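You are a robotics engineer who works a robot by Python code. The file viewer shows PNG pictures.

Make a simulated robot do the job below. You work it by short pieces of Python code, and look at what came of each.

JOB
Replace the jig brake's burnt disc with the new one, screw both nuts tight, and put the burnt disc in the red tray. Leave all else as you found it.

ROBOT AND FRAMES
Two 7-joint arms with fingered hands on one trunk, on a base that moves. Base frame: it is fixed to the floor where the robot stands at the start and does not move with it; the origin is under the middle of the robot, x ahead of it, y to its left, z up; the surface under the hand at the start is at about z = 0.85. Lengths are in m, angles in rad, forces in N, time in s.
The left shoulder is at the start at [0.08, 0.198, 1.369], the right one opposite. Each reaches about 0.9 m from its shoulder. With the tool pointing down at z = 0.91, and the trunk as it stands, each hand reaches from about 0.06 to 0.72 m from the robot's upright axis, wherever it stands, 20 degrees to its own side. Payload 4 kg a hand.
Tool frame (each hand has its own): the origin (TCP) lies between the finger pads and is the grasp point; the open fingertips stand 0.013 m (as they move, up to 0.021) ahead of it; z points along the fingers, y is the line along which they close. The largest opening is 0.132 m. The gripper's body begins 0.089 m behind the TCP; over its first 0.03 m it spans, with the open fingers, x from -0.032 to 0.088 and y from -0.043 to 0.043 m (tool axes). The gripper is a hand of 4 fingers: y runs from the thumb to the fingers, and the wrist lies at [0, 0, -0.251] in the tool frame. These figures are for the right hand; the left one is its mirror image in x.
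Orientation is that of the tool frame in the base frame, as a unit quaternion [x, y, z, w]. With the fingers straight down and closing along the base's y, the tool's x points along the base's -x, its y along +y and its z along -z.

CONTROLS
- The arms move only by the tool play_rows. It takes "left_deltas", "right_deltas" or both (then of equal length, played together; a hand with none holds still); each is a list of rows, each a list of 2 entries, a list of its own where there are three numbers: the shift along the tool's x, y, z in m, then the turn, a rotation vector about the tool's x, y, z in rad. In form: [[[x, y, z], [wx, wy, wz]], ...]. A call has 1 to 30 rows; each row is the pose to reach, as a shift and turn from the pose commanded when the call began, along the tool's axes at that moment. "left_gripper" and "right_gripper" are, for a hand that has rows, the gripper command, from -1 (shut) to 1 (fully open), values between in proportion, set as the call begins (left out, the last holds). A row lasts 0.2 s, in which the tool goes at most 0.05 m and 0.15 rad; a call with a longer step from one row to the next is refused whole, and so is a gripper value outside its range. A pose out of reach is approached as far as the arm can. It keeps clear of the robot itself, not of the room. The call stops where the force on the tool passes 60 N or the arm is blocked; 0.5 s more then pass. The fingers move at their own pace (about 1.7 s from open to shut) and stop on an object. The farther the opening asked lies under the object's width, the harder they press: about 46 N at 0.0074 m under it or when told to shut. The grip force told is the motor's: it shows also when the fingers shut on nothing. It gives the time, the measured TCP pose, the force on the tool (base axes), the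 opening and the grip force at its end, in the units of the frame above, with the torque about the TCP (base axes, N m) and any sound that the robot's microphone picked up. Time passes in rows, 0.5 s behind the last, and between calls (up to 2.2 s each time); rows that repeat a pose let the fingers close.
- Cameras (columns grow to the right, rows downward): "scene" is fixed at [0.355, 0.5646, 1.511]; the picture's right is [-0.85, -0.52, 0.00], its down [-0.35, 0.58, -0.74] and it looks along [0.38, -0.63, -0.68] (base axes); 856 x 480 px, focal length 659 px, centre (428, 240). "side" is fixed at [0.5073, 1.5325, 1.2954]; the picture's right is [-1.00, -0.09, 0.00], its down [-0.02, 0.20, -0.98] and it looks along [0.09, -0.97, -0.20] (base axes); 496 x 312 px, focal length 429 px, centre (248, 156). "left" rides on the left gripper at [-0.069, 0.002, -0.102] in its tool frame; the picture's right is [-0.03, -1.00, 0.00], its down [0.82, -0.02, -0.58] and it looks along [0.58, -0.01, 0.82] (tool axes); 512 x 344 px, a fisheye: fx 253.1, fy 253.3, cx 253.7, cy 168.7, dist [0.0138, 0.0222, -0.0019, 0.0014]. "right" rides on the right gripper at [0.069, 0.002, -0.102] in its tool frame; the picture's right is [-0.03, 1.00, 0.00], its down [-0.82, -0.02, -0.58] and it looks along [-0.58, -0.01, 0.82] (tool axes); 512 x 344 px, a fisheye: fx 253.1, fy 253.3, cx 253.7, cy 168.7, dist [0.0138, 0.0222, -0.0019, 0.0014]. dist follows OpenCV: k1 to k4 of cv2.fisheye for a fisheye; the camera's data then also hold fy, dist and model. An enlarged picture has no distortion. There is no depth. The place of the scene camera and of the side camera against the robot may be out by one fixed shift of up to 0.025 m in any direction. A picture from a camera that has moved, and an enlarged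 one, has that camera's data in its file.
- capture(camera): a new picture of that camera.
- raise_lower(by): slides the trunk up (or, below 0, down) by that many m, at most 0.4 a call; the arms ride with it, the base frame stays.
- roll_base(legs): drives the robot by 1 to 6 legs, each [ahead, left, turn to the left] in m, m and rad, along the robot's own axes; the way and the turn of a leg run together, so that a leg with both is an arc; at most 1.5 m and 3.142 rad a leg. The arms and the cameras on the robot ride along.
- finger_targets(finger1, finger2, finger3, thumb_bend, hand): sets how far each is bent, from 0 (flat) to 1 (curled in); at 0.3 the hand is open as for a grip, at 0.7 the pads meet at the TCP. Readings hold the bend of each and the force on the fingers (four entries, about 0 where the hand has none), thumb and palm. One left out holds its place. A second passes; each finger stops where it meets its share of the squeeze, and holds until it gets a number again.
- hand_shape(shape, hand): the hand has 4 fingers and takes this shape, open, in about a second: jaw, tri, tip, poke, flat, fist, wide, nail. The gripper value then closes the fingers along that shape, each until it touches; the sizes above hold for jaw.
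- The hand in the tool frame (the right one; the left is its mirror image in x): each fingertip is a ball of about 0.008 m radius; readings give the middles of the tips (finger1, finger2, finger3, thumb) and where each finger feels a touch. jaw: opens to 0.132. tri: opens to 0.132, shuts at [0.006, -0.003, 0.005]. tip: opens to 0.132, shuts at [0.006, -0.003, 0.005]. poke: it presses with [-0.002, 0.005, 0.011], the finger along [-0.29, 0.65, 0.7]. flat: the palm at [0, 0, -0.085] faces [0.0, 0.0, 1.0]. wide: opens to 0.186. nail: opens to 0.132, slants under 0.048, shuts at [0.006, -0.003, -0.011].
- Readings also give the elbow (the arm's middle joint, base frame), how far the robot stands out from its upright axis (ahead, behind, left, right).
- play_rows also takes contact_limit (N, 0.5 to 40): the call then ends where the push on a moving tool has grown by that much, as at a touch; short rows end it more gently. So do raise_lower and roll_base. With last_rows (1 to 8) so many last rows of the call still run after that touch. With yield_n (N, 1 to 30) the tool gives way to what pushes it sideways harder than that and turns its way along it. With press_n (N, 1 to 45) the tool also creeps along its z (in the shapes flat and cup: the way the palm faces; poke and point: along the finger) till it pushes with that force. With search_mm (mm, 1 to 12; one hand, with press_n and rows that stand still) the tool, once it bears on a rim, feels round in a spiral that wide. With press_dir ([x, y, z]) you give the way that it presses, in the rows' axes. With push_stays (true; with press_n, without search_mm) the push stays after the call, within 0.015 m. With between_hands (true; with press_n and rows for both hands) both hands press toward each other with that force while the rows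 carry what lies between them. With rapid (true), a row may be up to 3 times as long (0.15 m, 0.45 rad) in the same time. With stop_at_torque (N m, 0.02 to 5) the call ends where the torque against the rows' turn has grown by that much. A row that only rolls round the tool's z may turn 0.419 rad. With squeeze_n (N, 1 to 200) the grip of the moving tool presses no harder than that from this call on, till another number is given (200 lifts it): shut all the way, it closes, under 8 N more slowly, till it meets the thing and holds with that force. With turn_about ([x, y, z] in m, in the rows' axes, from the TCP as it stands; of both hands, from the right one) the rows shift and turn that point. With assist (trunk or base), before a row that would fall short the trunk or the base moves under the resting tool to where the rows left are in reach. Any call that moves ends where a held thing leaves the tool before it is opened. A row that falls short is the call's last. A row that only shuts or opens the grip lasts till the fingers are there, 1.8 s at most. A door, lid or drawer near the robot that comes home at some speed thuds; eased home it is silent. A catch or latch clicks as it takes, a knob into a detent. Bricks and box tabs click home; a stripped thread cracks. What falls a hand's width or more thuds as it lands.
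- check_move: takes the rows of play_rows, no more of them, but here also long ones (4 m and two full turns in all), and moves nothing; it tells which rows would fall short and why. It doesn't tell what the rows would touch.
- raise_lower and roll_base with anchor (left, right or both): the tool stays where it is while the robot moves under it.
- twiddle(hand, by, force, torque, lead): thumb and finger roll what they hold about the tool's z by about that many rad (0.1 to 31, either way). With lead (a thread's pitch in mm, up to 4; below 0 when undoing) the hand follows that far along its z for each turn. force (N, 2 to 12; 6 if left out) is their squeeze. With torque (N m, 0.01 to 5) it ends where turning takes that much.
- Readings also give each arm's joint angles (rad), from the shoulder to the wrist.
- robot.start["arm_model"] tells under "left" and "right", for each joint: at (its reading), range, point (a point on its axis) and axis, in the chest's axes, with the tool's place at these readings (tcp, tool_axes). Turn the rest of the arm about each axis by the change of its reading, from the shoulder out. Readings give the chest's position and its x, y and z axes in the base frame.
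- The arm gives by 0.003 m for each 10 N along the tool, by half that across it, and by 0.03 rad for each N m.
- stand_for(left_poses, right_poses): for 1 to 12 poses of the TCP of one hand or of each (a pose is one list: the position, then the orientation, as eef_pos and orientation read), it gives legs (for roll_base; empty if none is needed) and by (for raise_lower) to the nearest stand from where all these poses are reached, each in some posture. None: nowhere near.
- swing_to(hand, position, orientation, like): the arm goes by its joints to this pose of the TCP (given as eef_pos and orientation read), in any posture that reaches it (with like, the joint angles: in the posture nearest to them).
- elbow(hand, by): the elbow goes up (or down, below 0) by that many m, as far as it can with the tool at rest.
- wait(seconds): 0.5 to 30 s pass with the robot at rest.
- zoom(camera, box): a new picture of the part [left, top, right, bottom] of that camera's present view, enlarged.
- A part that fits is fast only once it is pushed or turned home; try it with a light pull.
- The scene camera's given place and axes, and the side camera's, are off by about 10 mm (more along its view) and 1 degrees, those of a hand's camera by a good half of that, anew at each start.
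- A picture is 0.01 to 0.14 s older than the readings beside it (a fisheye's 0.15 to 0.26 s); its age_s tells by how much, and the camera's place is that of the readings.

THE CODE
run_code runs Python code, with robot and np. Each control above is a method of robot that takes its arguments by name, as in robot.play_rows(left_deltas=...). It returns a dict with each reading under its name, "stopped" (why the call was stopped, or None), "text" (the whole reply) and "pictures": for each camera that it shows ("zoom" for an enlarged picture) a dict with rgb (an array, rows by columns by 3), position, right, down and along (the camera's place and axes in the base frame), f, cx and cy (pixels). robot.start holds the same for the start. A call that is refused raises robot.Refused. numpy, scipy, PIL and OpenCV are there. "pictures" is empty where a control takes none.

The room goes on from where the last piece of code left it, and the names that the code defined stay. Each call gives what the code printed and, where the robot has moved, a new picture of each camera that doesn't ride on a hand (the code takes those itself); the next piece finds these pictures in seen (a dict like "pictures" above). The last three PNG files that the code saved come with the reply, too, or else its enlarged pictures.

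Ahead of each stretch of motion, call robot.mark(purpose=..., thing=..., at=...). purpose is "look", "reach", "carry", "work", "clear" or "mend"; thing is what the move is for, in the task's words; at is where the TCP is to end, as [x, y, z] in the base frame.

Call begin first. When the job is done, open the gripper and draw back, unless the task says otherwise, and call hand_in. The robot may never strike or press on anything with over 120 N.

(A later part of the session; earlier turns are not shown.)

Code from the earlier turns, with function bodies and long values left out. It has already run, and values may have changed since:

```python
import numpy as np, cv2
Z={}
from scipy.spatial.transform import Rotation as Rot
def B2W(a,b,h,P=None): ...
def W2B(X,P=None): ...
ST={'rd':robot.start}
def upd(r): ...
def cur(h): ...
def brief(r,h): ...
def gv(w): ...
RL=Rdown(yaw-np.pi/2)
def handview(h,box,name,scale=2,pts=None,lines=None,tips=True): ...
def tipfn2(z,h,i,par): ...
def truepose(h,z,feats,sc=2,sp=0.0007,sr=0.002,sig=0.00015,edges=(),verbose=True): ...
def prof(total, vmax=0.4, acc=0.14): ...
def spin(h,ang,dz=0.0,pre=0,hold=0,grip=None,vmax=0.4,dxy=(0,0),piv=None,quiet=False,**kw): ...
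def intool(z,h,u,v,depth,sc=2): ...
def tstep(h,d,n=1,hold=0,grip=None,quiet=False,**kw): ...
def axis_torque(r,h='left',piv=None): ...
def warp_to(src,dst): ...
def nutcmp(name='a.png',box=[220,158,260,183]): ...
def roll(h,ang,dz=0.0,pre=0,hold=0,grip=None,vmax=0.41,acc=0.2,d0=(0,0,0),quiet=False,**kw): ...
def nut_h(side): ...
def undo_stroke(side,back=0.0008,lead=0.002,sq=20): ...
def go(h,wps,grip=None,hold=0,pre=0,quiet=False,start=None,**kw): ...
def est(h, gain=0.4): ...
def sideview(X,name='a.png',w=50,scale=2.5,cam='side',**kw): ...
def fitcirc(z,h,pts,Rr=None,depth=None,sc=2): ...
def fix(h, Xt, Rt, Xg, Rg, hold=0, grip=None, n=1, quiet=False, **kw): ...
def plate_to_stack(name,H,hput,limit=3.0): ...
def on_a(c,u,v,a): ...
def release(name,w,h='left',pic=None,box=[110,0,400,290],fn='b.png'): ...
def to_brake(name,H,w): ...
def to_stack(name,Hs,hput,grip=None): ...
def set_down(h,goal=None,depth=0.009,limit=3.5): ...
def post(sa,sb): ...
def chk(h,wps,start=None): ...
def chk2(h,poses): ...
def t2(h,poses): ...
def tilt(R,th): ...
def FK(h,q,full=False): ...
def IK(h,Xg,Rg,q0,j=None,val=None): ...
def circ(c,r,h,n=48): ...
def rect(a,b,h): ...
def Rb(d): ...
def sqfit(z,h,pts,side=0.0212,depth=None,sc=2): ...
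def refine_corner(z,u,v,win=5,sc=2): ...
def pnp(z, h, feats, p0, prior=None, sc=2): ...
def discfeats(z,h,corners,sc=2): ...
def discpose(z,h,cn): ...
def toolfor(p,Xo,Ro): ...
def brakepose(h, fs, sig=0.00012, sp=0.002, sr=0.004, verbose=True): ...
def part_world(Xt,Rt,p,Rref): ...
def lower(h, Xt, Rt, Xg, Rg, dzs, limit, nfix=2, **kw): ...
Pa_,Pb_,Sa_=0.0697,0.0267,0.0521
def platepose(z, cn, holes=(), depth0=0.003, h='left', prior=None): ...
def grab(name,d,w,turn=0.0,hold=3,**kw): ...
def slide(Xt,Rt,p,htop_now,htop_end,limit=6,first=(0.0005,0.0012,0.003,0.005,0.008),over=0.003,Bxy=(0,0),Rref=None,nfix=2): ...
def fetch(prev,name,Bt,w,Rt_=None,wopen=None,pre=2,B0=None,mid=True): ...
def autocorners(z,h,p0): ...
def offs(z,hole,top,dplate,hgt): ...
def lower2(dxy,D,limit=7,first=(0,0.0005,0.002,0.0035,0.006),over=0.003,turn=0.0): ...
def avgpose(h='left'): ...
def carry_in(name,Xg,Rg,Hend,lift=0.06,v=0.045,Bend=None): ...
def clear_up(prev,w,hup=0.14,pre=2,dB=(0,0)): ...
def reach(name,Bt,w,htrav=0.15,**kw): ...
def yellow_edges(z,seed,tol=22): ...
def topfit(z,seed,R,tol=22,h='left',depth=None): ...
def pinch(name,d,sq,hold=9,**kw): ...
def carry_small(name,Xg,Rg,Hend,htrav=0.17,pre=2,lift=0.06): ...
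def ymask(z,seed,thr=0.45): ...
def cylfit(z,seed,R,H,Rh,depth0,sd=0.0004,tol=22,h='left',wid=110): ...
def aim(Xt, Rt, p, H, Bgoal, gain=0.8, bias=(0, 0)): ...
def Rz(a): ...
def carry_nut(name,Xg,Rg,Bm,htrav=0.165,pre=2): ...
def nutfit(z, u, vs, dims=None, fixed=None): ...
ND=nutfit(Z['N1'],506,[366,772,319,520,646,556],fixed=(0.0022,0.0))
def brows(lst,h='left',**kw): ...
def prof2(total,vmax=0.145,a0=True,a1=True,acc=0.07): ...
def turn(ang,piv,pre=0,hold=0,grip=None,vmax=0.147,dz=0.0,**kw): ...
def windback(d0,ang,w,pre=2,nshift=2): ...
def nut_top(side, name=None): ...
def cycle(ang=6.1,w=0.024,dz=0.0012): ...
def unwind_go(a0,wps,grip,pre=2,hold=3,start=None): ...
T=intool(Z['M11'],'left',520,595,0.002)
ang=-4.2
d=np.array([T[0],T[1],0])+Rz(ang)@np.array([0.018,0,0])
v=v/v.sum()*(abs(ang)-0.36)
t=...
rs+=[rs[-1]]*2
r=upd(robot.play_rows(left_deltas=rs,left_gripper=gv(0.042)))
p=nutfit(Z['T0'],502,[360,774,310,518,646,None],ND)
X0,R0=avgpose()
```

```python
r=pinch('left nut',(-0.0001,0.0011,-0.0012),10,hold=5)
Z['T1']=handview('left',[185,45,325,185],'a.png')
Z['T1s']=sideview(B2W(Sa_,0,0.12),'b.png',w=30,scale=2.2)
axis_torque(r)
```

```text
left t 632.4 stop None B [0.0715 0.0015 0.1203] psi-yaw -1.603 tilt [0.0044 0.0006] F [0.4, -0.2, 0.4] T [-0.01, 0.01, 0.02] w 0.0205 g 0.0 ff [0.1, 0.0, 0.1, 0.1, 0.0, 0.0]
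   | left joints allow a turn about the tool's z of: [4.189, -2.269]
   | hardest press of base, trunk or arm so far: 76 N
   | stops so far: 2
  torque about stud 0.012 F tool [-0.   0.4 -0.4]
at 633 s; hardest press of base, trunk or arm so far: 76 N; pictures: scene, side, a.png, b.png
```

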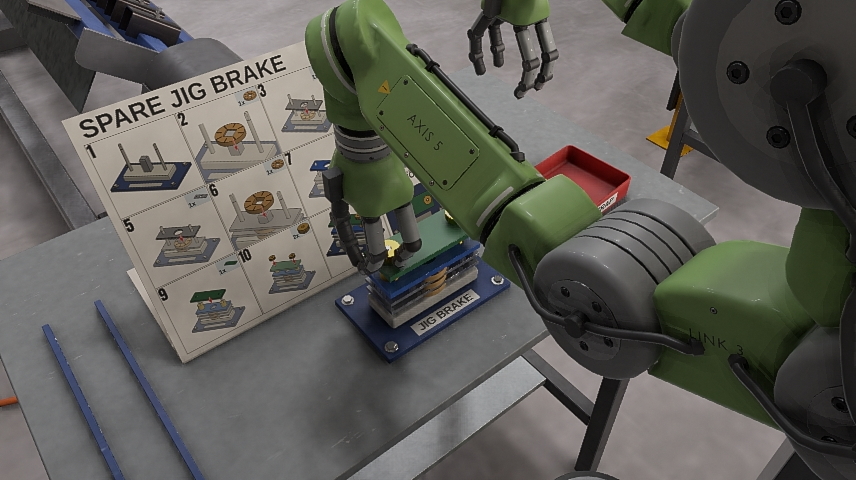

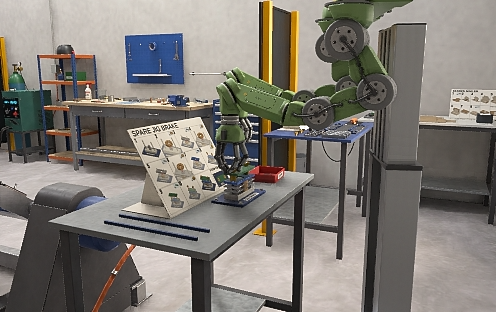

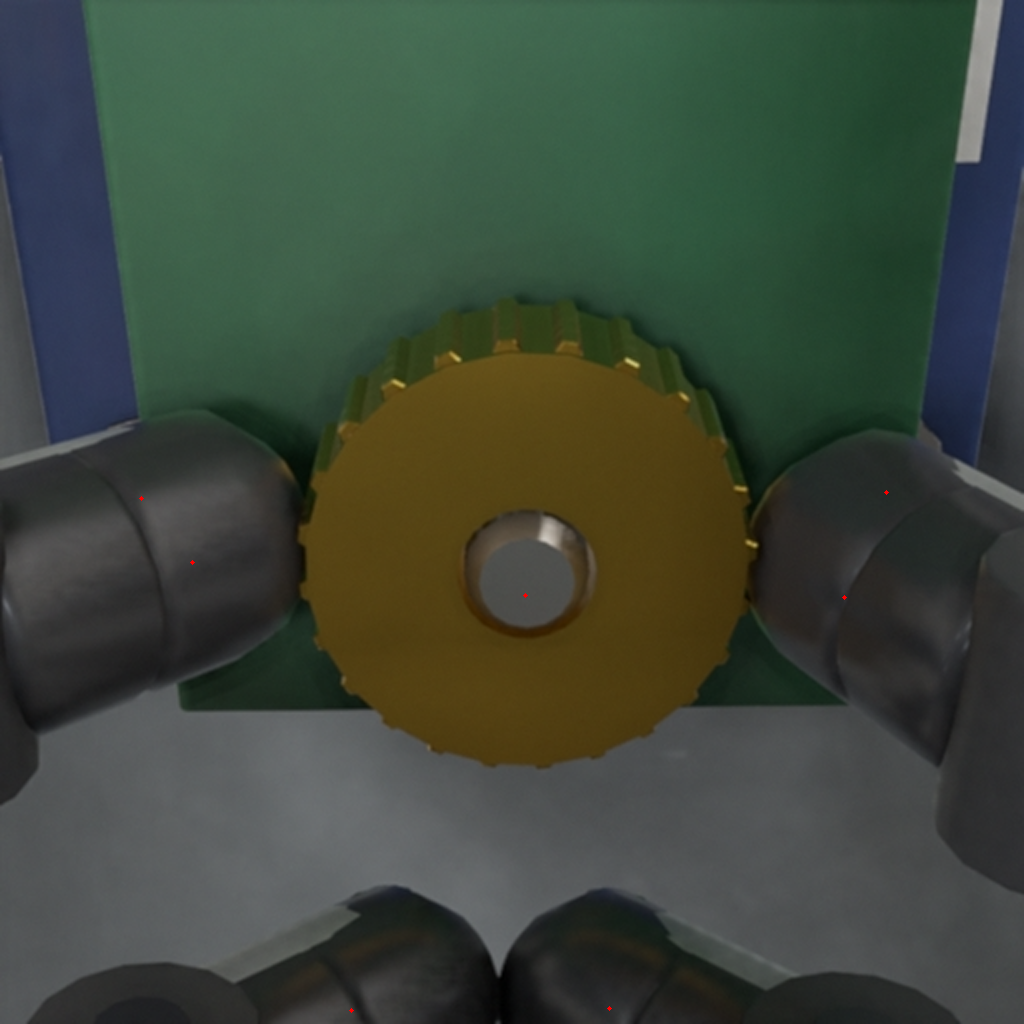

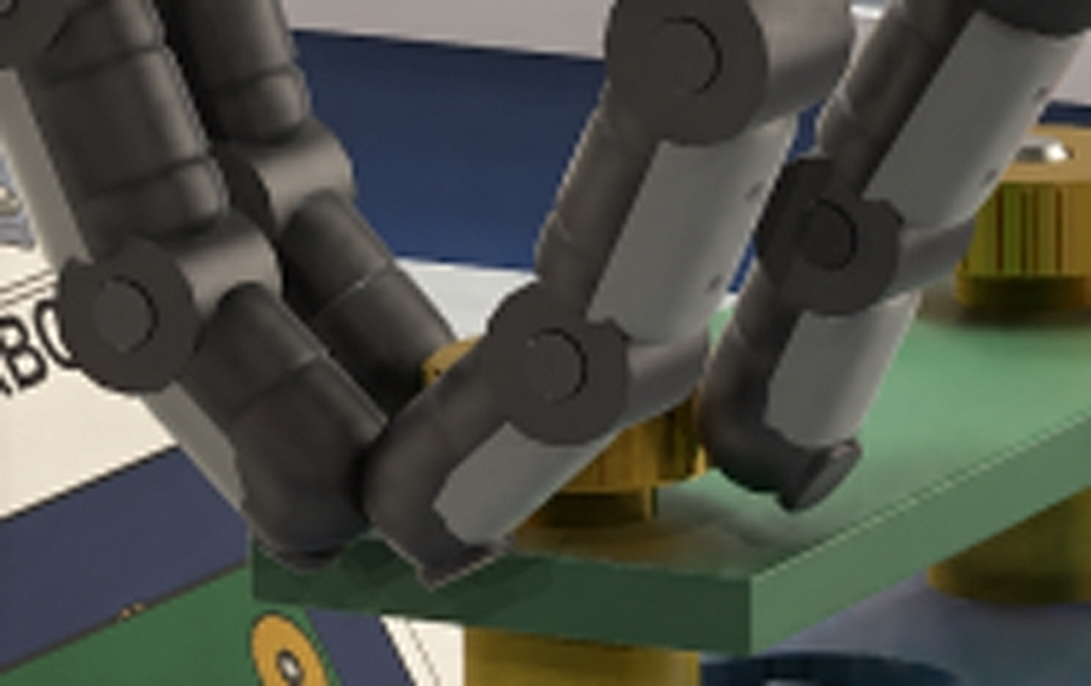

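```python
print(intool(Z['T1'],'left',528,574,0.0011))
X0,R0=cur('left')
piv=[-0.0182,-0.0001,0]
robot.mark(purpose='work',thing='left nut',at=list(map(float,X0+R0@(np.array(piv)-Rz(1.0)@np.array(piv)))))
r=turn(1.6,piv,pre=2,hold=0,grip=-1,vmax=0.075,squeeze_n=32,stop_at_torque=0.4)
Z['T2']=handview('left',[185,45,325,185],'a.png')
Z['T2s']=sideview(B2W(Sa_,0,0.12),'b.png',w=30,scale=2.2)
```

```text
[-0.0182 -0.0002  0.0011]
left t 638.2 stop None B [0.0513 0.0186 0.1203] psi-yaw 3.0813 tilt [ 0.0051 -0.0051] F [-3.3, 0.4, -0.6] T [-0.07, -0.06, 0.14] w 0.0163 g 31.8 ff [28.9, 0.0, 0.1, 0.1, 28.3, 0.0]
   | left_touch: [[-0.0185, 0.0134, 0.004], -, -, [-0.0182, -0.0143, 0.0042]]
   | left joints allow a turn about the tool's z of: [2.618, -3.665]
   | hardest press of base, trunk or arm so far: 76 N
   | stops so far: 2
  torque about stud 0.123 F tool [-3.2  0.9  0.6]
at 638 s; hardest press of base, trunk or arm so far: 76 N; pictures: scene, side, a.png, b.png
```

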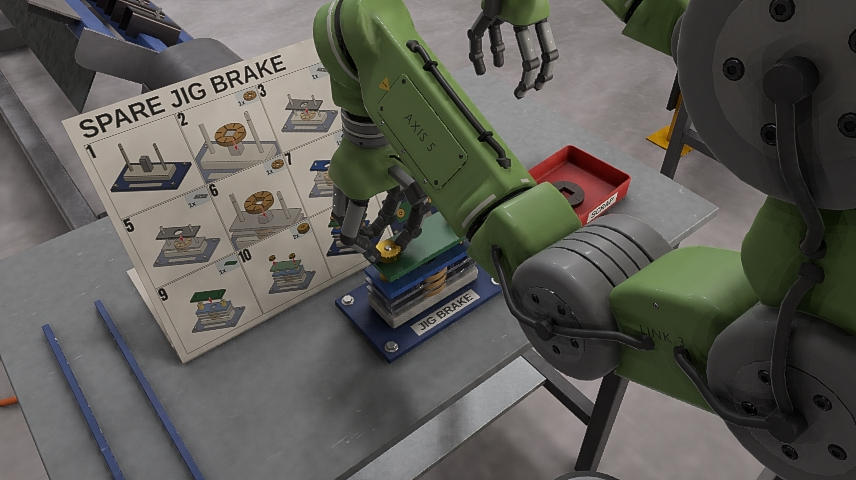

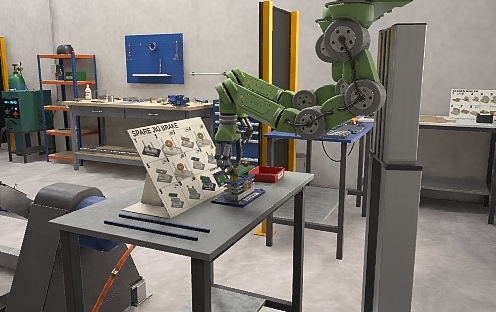

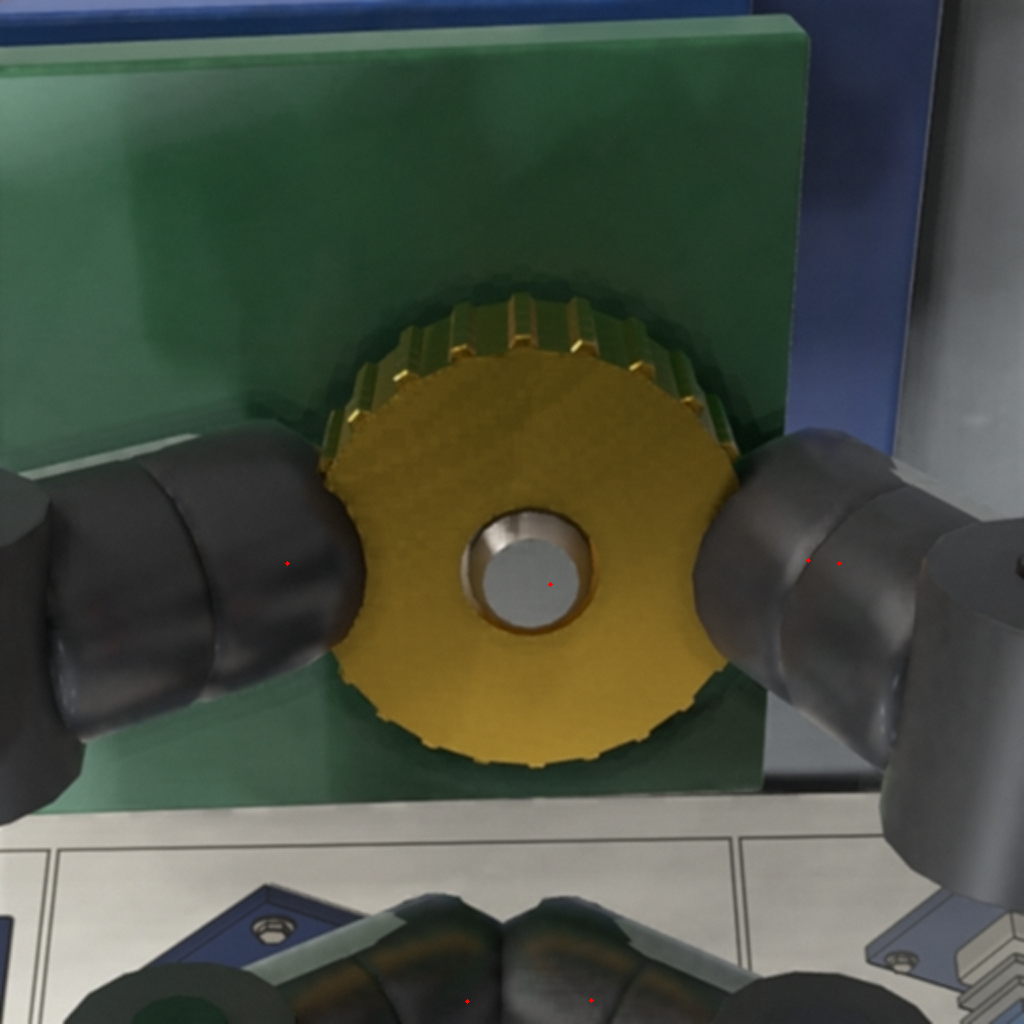

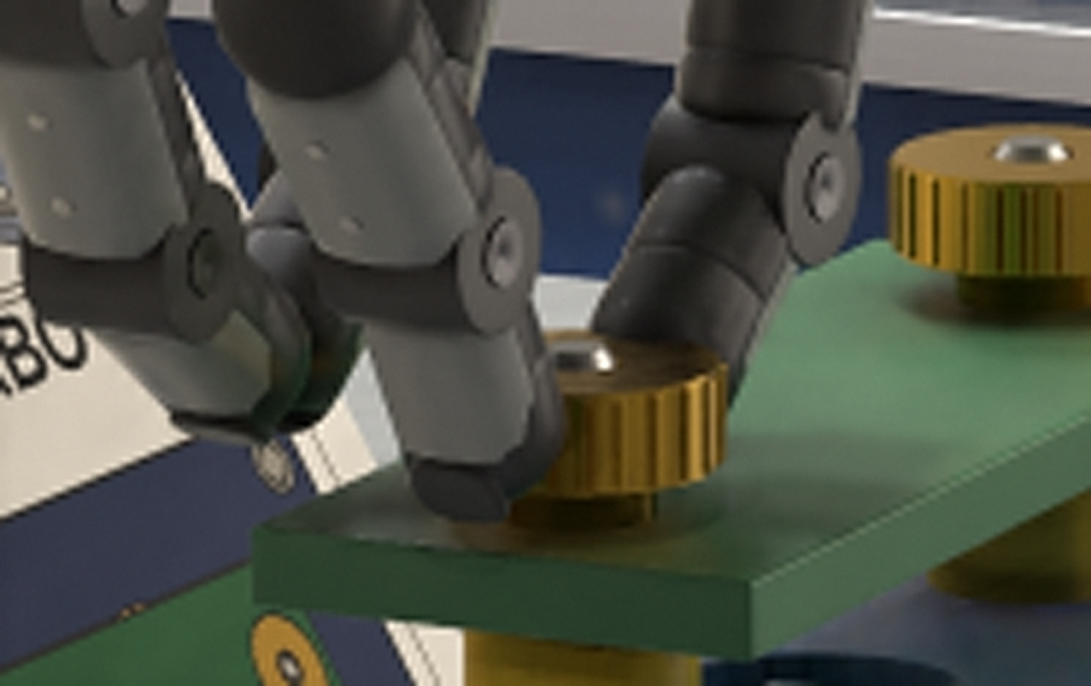

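```python
z,w=nutcmp('a.png')
z,w=nutcmp('b.png',box=[218,165,262,208])
print(ST['rd']['text'][:700])
```

```text
px per mm (x2) 7.103078121049236
px per mm (x2) 4.156370566288075
time: 638.2
left_eef_pos: [0.6994, 0.1128, 0.971]
left_orientation: [0.98, -0.199, 0.003, 0.002]
left_force: [-3.3, 0.4, -0.6]
left_ft_torque: [-0.07, -0.06, 0.14]
left_grip_width: 0.0163
left_grasp_force: 31.8
left_shape: tip
left_bend: [0.65, 0.72, 0.72, 0.62]
left_finger forces: [28.9, 0.0, 0.1, 0.1, 28.3, 0.0]
left_fingertips: [[-0.0178, 0.017, 0.0041], [0.0179, 0.005, 0.0041], [0.0176, -0.0045, 0.0042], [-0.0188, -0.0183, 0.0038]]
left_touch: [[-0.0185, 0.0134, 0.004], -, -, [-0.0182, -0.0143, 0.0042]]
left_joint angles: [-0.374, -0.356, 1.218, 1.107, 1.035, -2.559, -0.571]
left_elbow: [0.4201, 0.2196, 1.1357]
right_eef_pos: [0.714, -0.2417, 1.0102]
right_orientation: [-0.576, 0.817, -0
at 638 s; hardest press of base, trunk or arm so far: 76 N; pictures: a.png, b.png
```

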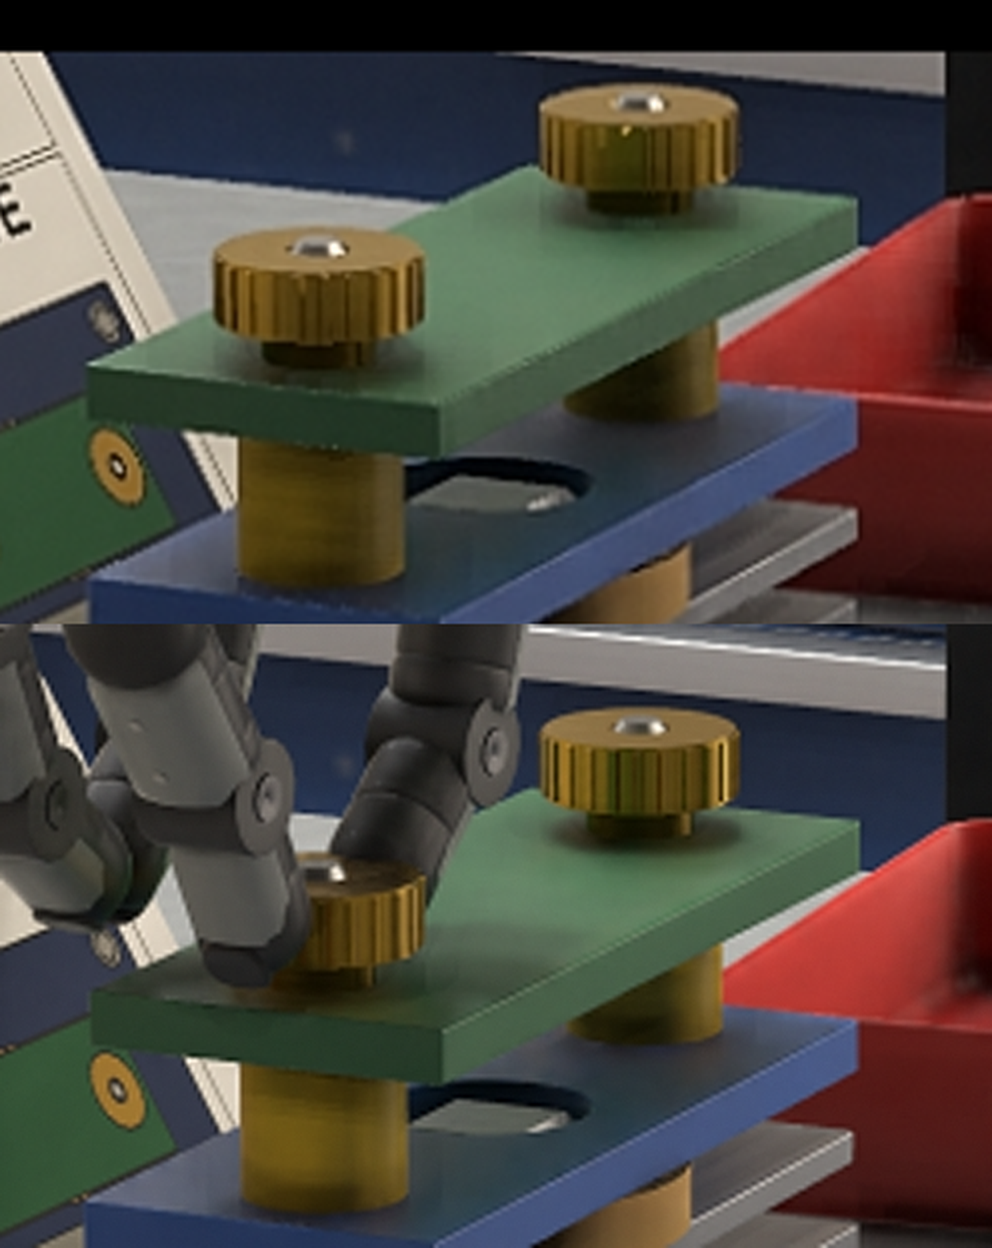

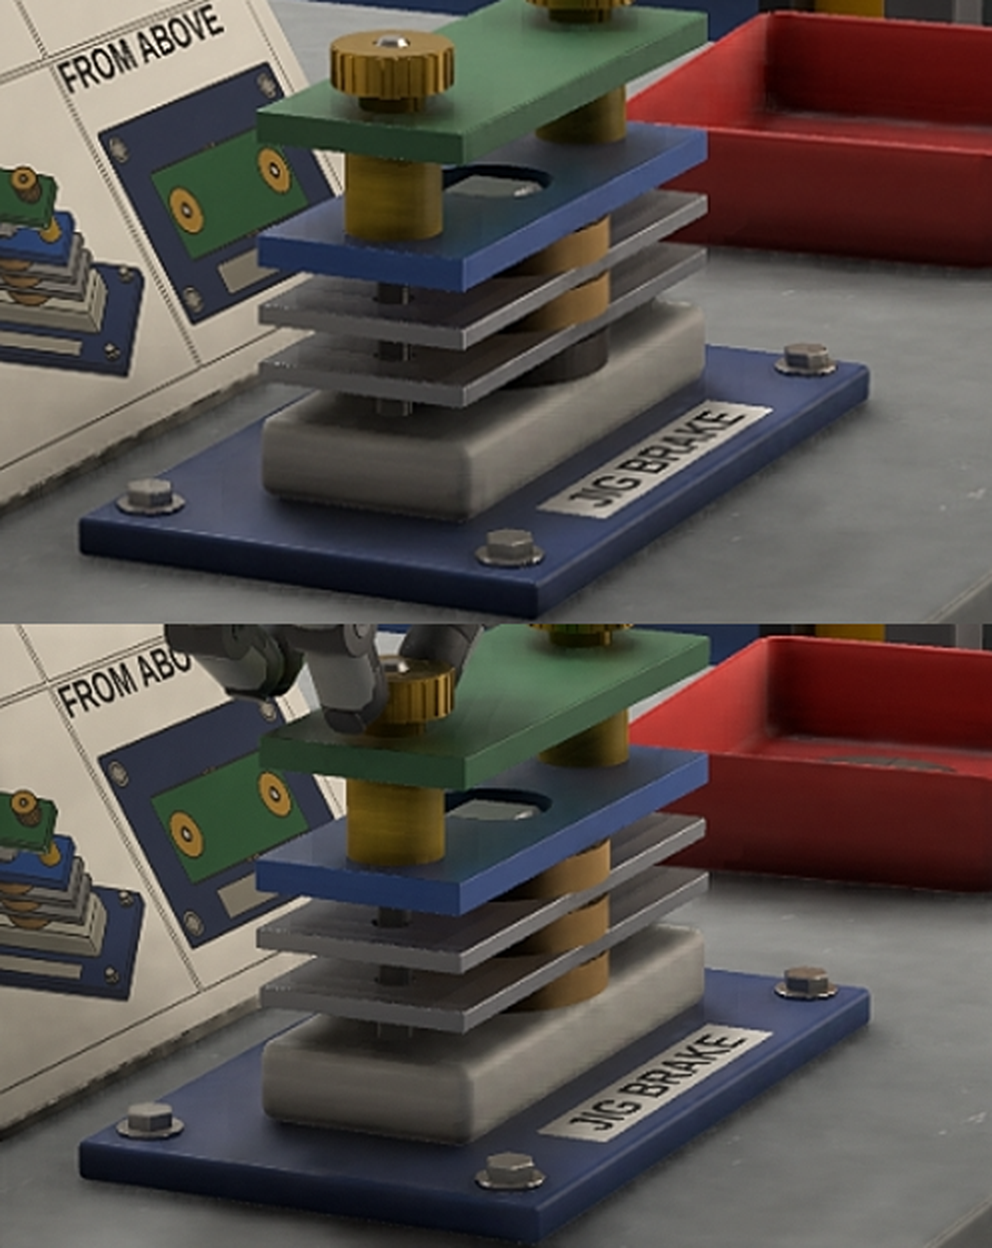

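```python
X0,R0=cur('left')
piv=[-0.0184,-0.0002,0]
robot.mark(purpose='work',thing='left nut',at=list(map(float,X0+R0@(np.array(piv)-Rz(0.7)@np.array(piv)))))
r=turn(0.8,piv,hold=3,vmax=0.07,stop_at_torque=0.25)
Z['T3']=handview('left',[185,45,325,185],'a.png')
Z['T3s']=sideview(B2W(Sa_,0,0.12),'b.png',w=30,scale=2.2)
```

```text
left t 641.2 stop None B [0.038  0.0127 0.1216] psi-yaw 2.2854 tilt [-0.0007 -0.0116] F [1.4, 1.0, -1.8] T [-0.08, -0.02, 0.14] w 0.0163 g 32.0 ff [28.1, 0.0, 0.0, 0.0, 30.3, 0.0]
   | left_touch: [[-0.0189, 0.0126, 0.0041], -, -, [-0.0171, -0.0143, 0.0043]]
   | left joints allow a turn about the tool's z of: [1.92, -4.538]
   | hardest press of base, trunk or arm so far: 76 N
   | stops so far: 2
  torque about stud 0.171 F tool [-0.4 -1.7  1.8]
at 641 s; hardest press of base, trunk or arm so far: 76 N; pictures: scene, side, a.png, b.png
```

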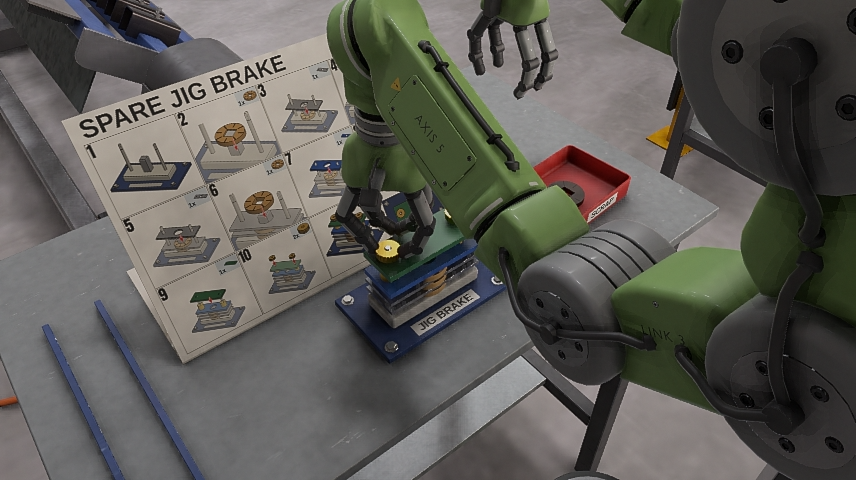

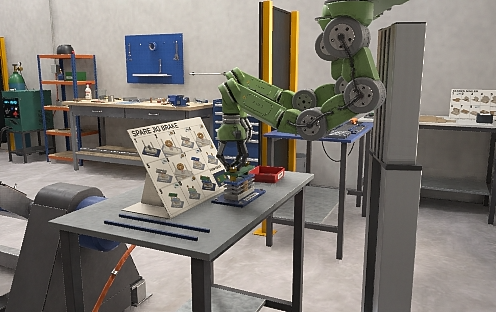

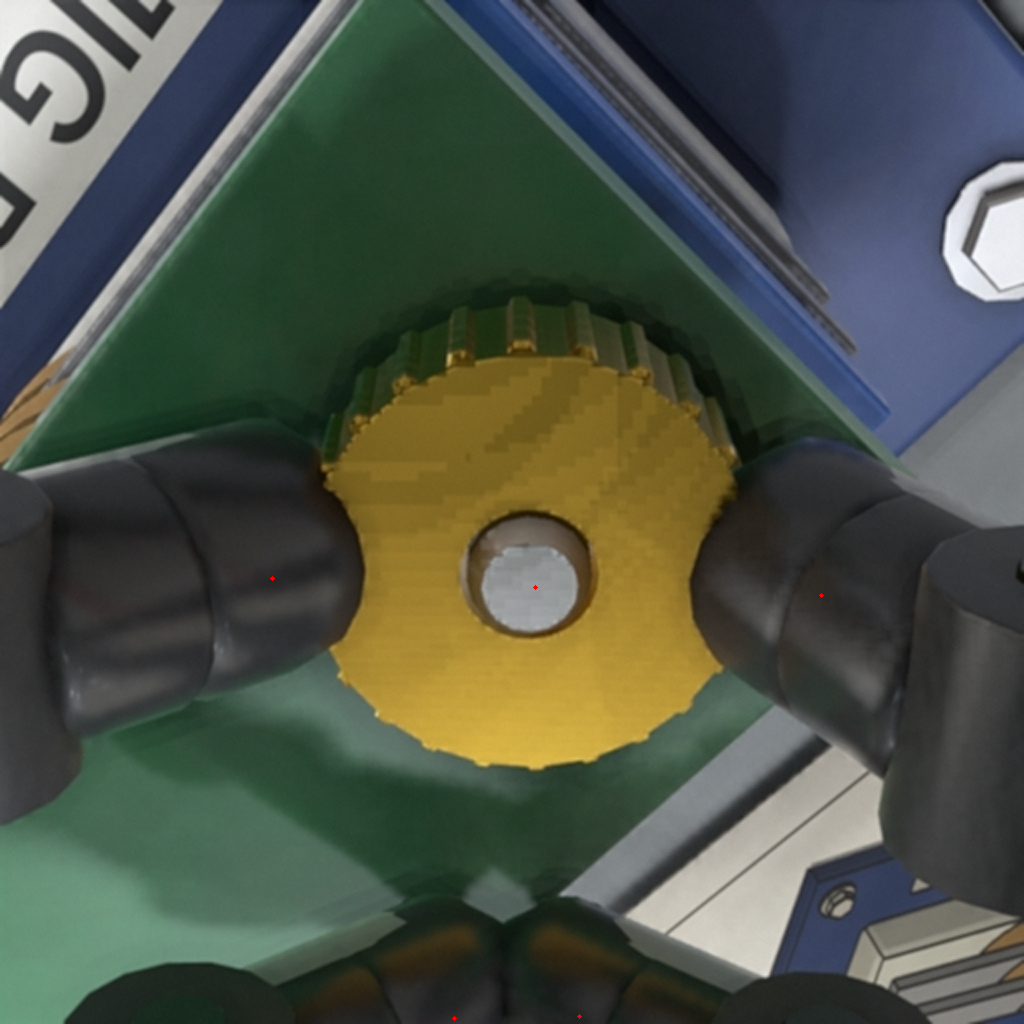

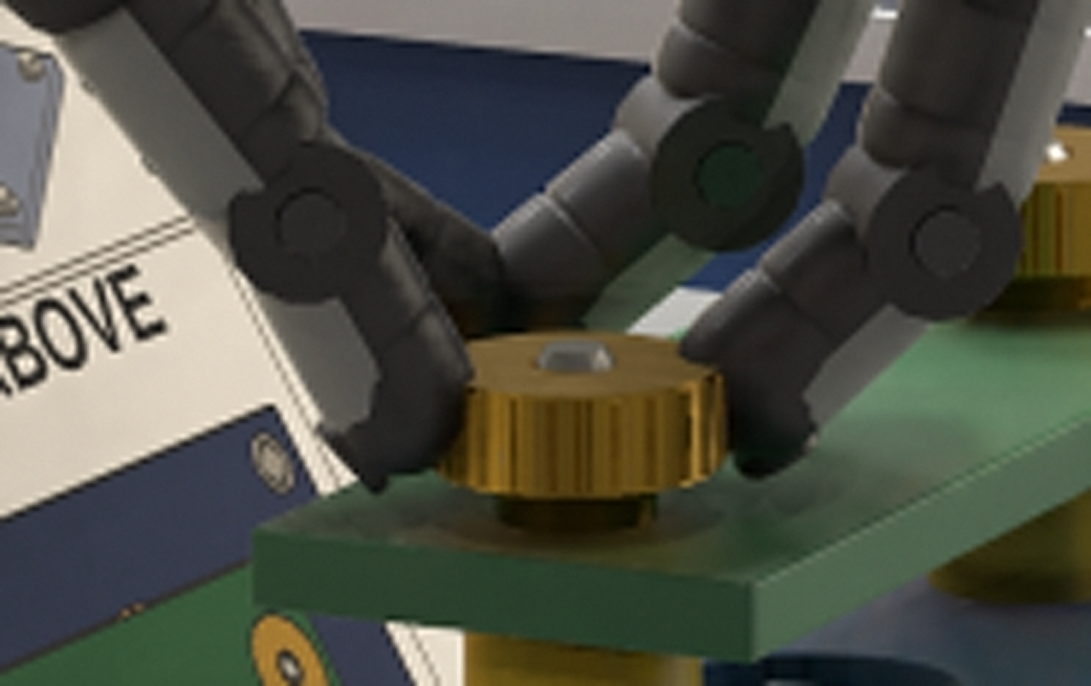

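```python
X0,R0=cur('left')
piv=[-0.0182,-0.0003,0]
robot.mark(purpose='work',thing='left nut',at=list(map(float,X0+R0@(np.array(piv)-Rz(1.5)@np.array(piv)))))
r=turn(1.5,piv,hold=3,vmax=0.08,dz=0.0003,stop_at_torque=0.22)
Z['T4']=handview('left',[185,45,325,185],'a.png')
Z['T4s']=sideview(B2W(Sa_,0,0.12),'b.png',w=30,scale=2.2)
```

```text
left t 646.6 stop stopped in row 15 (left hand): the torque grew by the amount asked; the commanded pose is now the measured one B [ 0.0349 -0.0044  0.1196] psi-yaw 1.2534 tilt [-0.0036 -0.0018] F [-0.4, 2.0, 0.2] T [0.02, 0.02, 0.26] w 0.0163 g 32.3 ff [30.9, 0.0, 0.0, 0.1, 29.6, 0.0]
   | left_touch: [[-0.019, 0.013, 0.0035], -, -, [-0.0184, -0.0144, 0.0035]]
   | left joints allow a turn about the tool's z of: [0.873, -5.585]
   | hardest press of base, trunk or arm so far: 76 N
   | stops so far: 2
   | stopped in row 15 (left hand): the torque grew by the amount asked; the commanded pose is now the measured one
  torque about stud 0.232 F tool [-1.3  1.5 -0.2]
at 647 s; hardest press of base, trunk or arm so far: 76 N; pictures: scene, side, a.png, b.png
```

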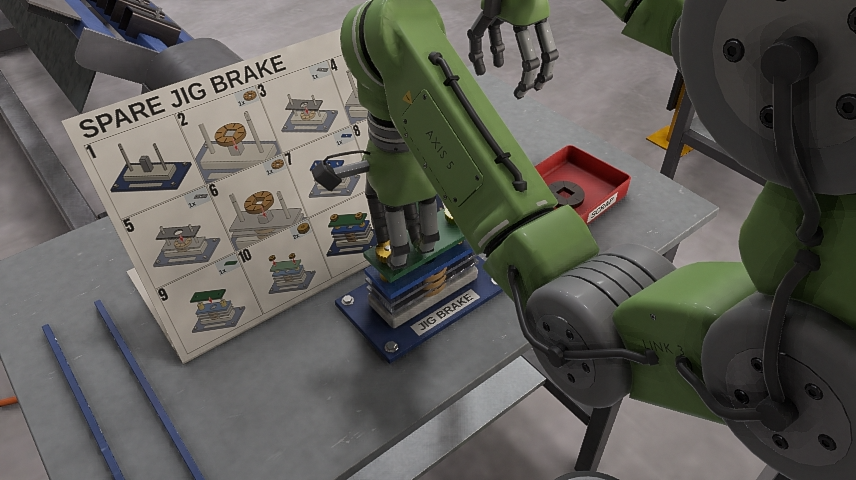

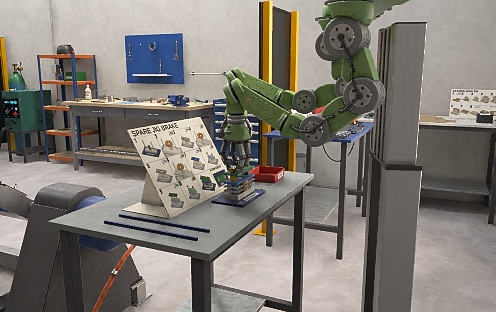

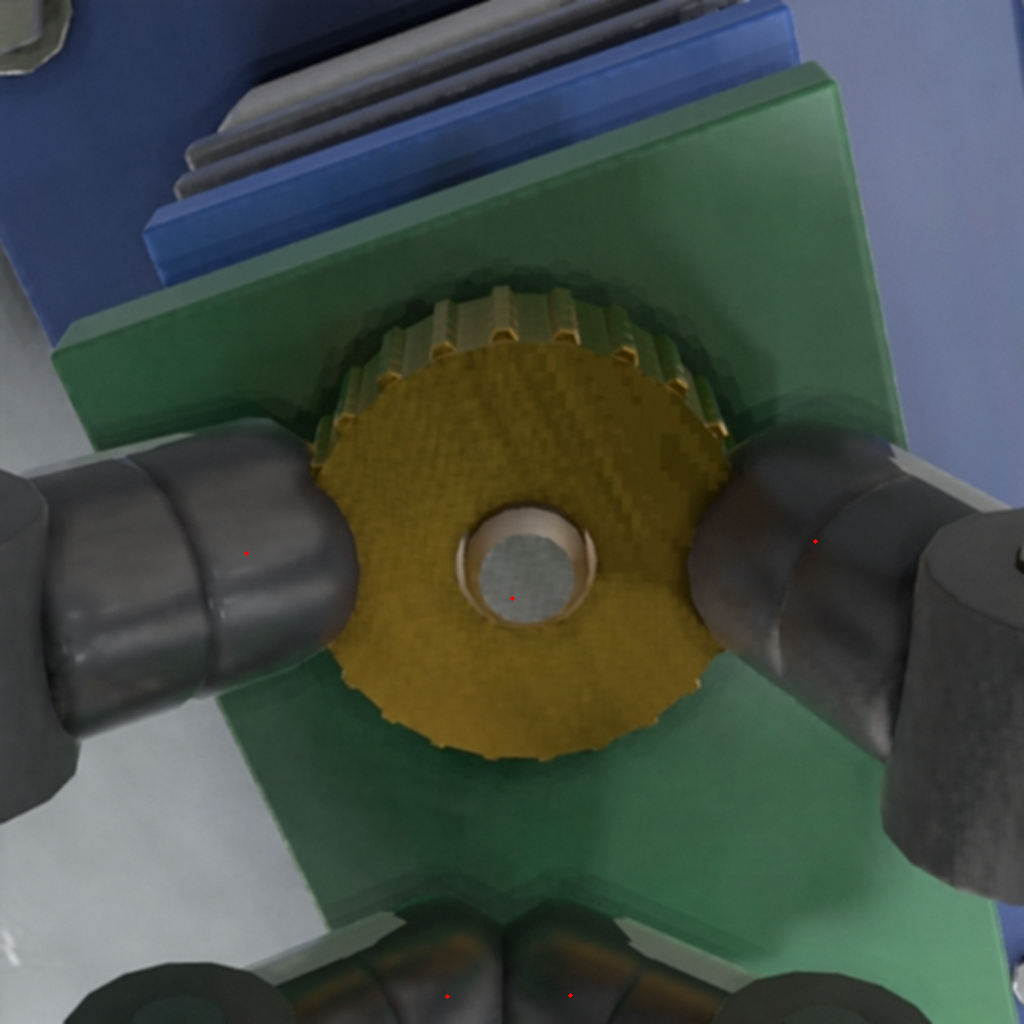

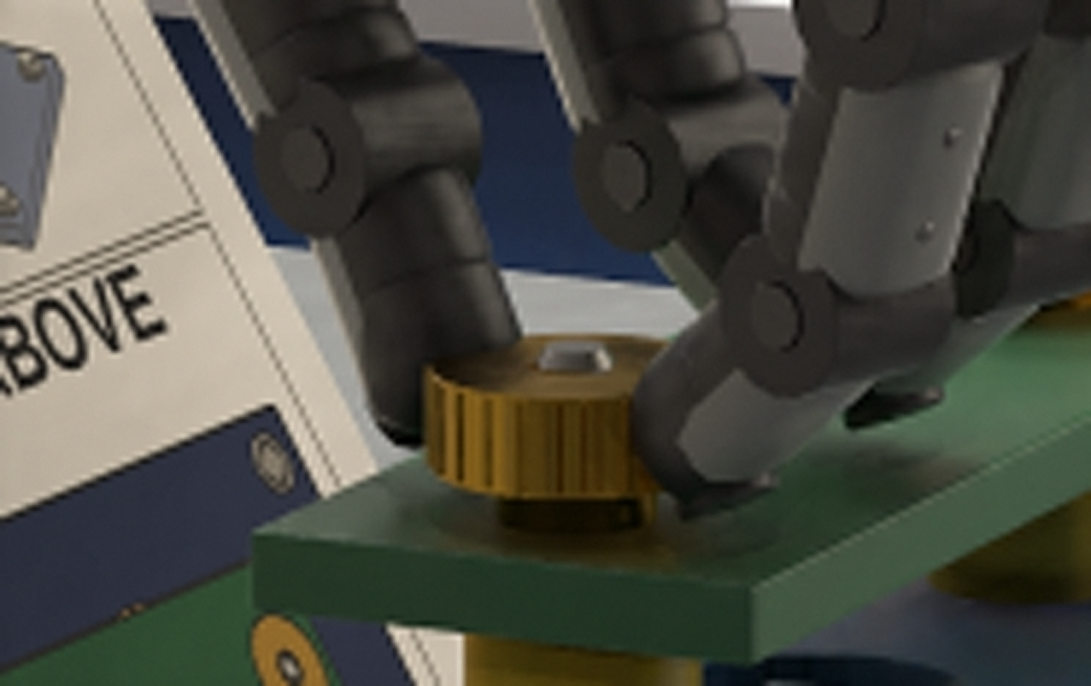

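```python
X0,R0=cur('left')
print(intool(Z['T4'],'left',526,566,0.0015))
piv=[-0.0184,-0.0001,0]
robot.mark(purpose='work',thing='left nut',at=list(map(float,X0+R0@(np.array(piv)-Rz(0.2)@np.array(piv)))))
r=turn(0.2,piv,hold=3,vmax=0.04)
Z['T5']=handview('left',[185,45,325,185],'a.png')
Z['T5s']=sideview(B2W(Sa_,0,0.12),'b.png',w=30,scale=2.2)
```

```text
[-0.0186 -0.0001  0.0015]
left t 648.7 stop None B [ 0.0364 -0.0075  0.1191] psi-yaw 1.0579 tilt [-0.0026  0.0012] F [1.9, -0.5, 1.4] T [0.03, -0.02, 0.33] w 0.0163 g 31.9 ff [30.9, 0.1, 0.1, 0.0, 32.0, 0.0]
   | left_touch: [[-0.0192, 0.0132, 0.0045], -, -, [-0.017, -0.0143, 0.0042]]
   | left joints allow a turn about the tool's z of: [0.698, -5.76]
   | hardest press of base, trunk or arm so far: 76 N
   | stops so far: 2
  torque about stud 0.36 F tool [-1.1 -1.6 -1.4]
at 649 s; hardest press of base, trunk or arm so far: 76 N; pictures: scene, side, a.png, b.png
```

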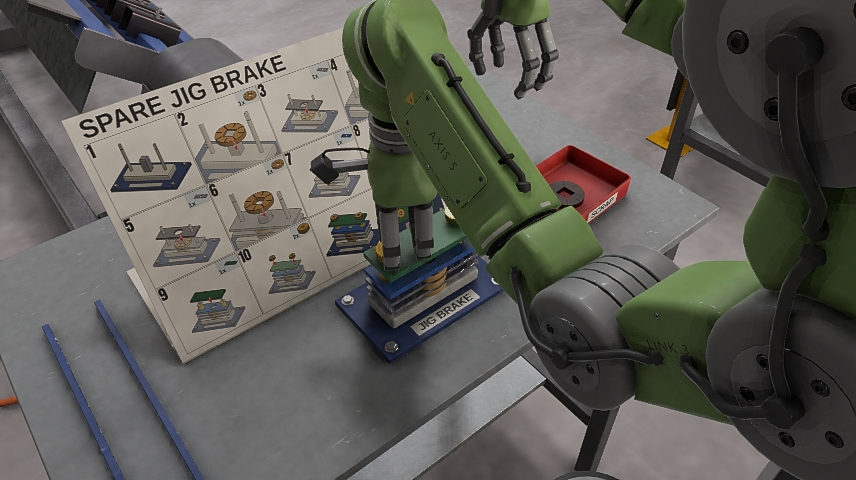

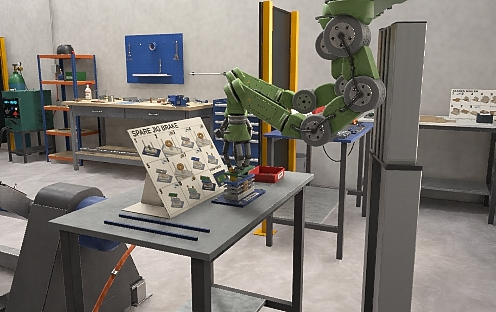

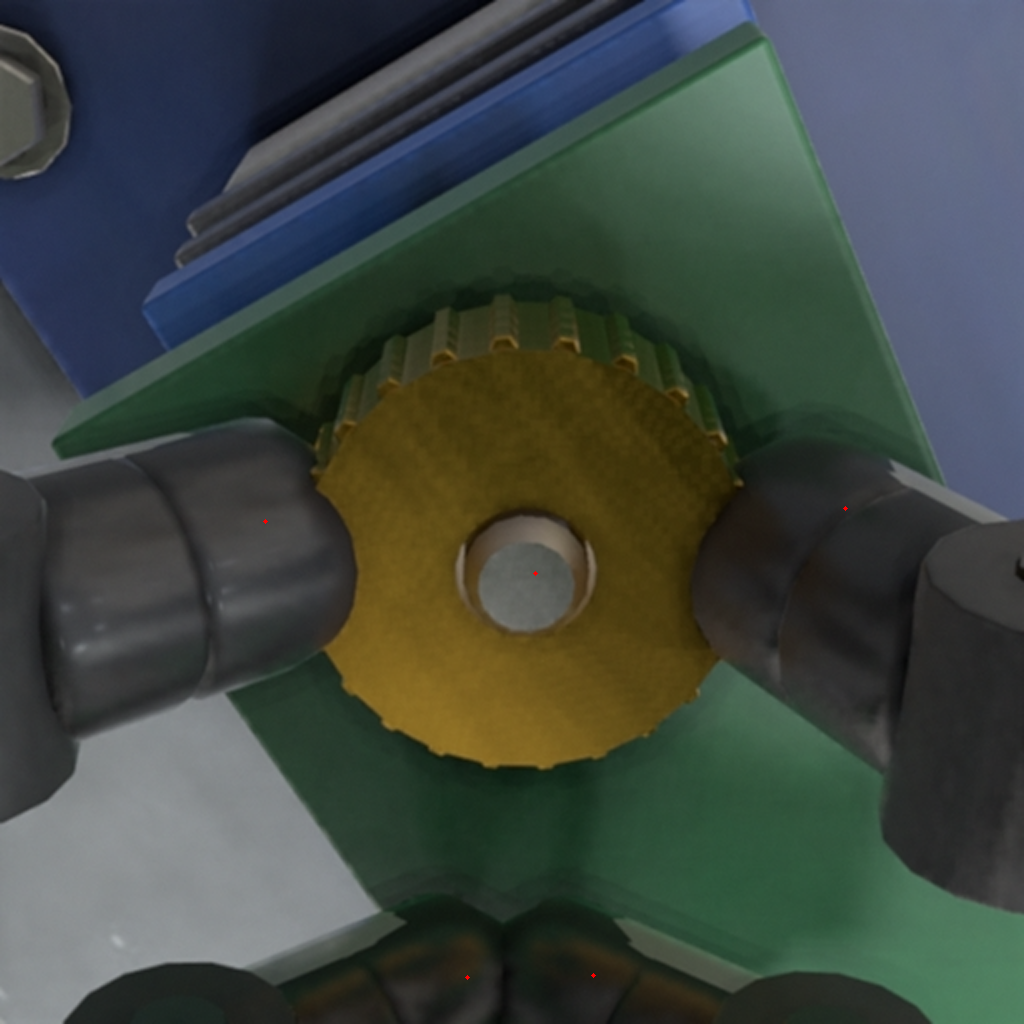

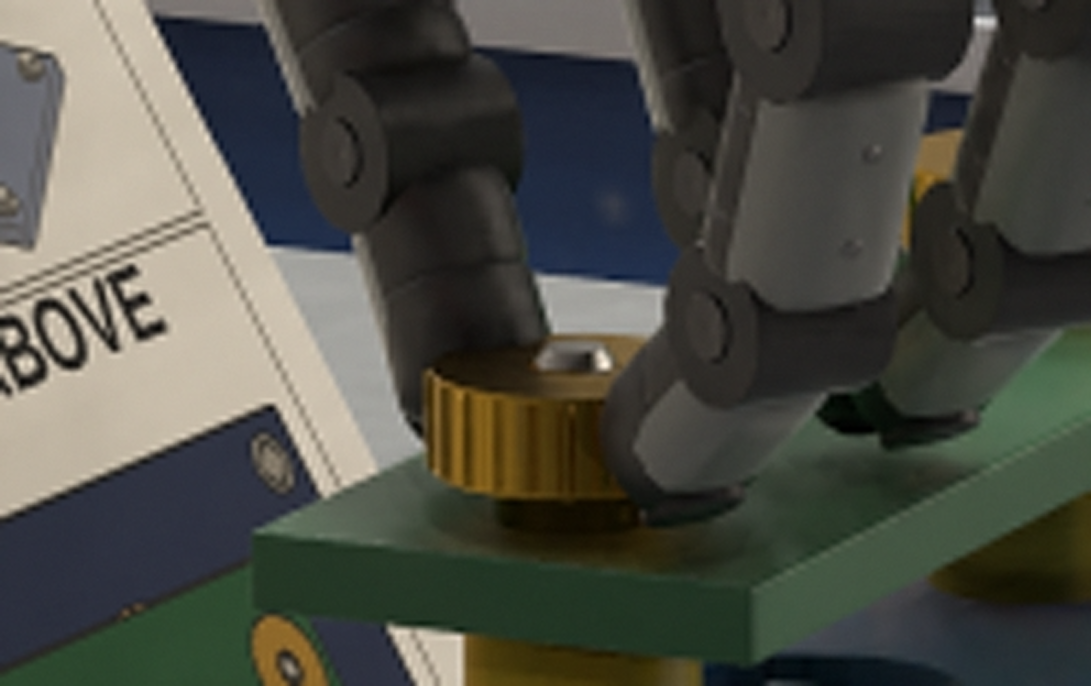

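```python
X0,R0=cur('left')
piv=[-0.0183,-0.0002,0]
robot.mark(purpose='work',thing='left nut',at=list(map(float,X0+R0@(np.array(piv)-Rz(0.33)@np.array(piv)))))
r=turn(0.33,piv,hold=3,vmax=0.05)
Z['T6']=handview('left',[185,45,325,185],'a.png')
z,w=nutcmp('b.png')
```

```text
left t 651.2 stop None B [ 0.0374 -0.0176  0.1197] psi-yaw 0.7187 tilt [-0.0098 -0.0019] F [-12.0, -2.2, 0.6] T [0.02, 0.04, 0.06] w 0.0154 g 31.9 ff [28.2, 0.1, 0.1, 0.0, 26.8, 0.1]
   | left_touch: [[-0.0198, 0.0121, 0.0047], -, -, [-0.0199, -0.0125, 0.0034]]
   | left joints allow a turn about the tool's z of: [0.349, -6.109]
   | hardest press of base, trunk or arm so far: 76 N
   | stops so far: 2
  torque about stud 0.019 F tool [12.   2.4 -0.5]
px per mm (x2) 7.103078121049236
at 651 s; hardest press of base, trunk or arm so far: 76 N; pictures: scene, side, a.png, b.png
```

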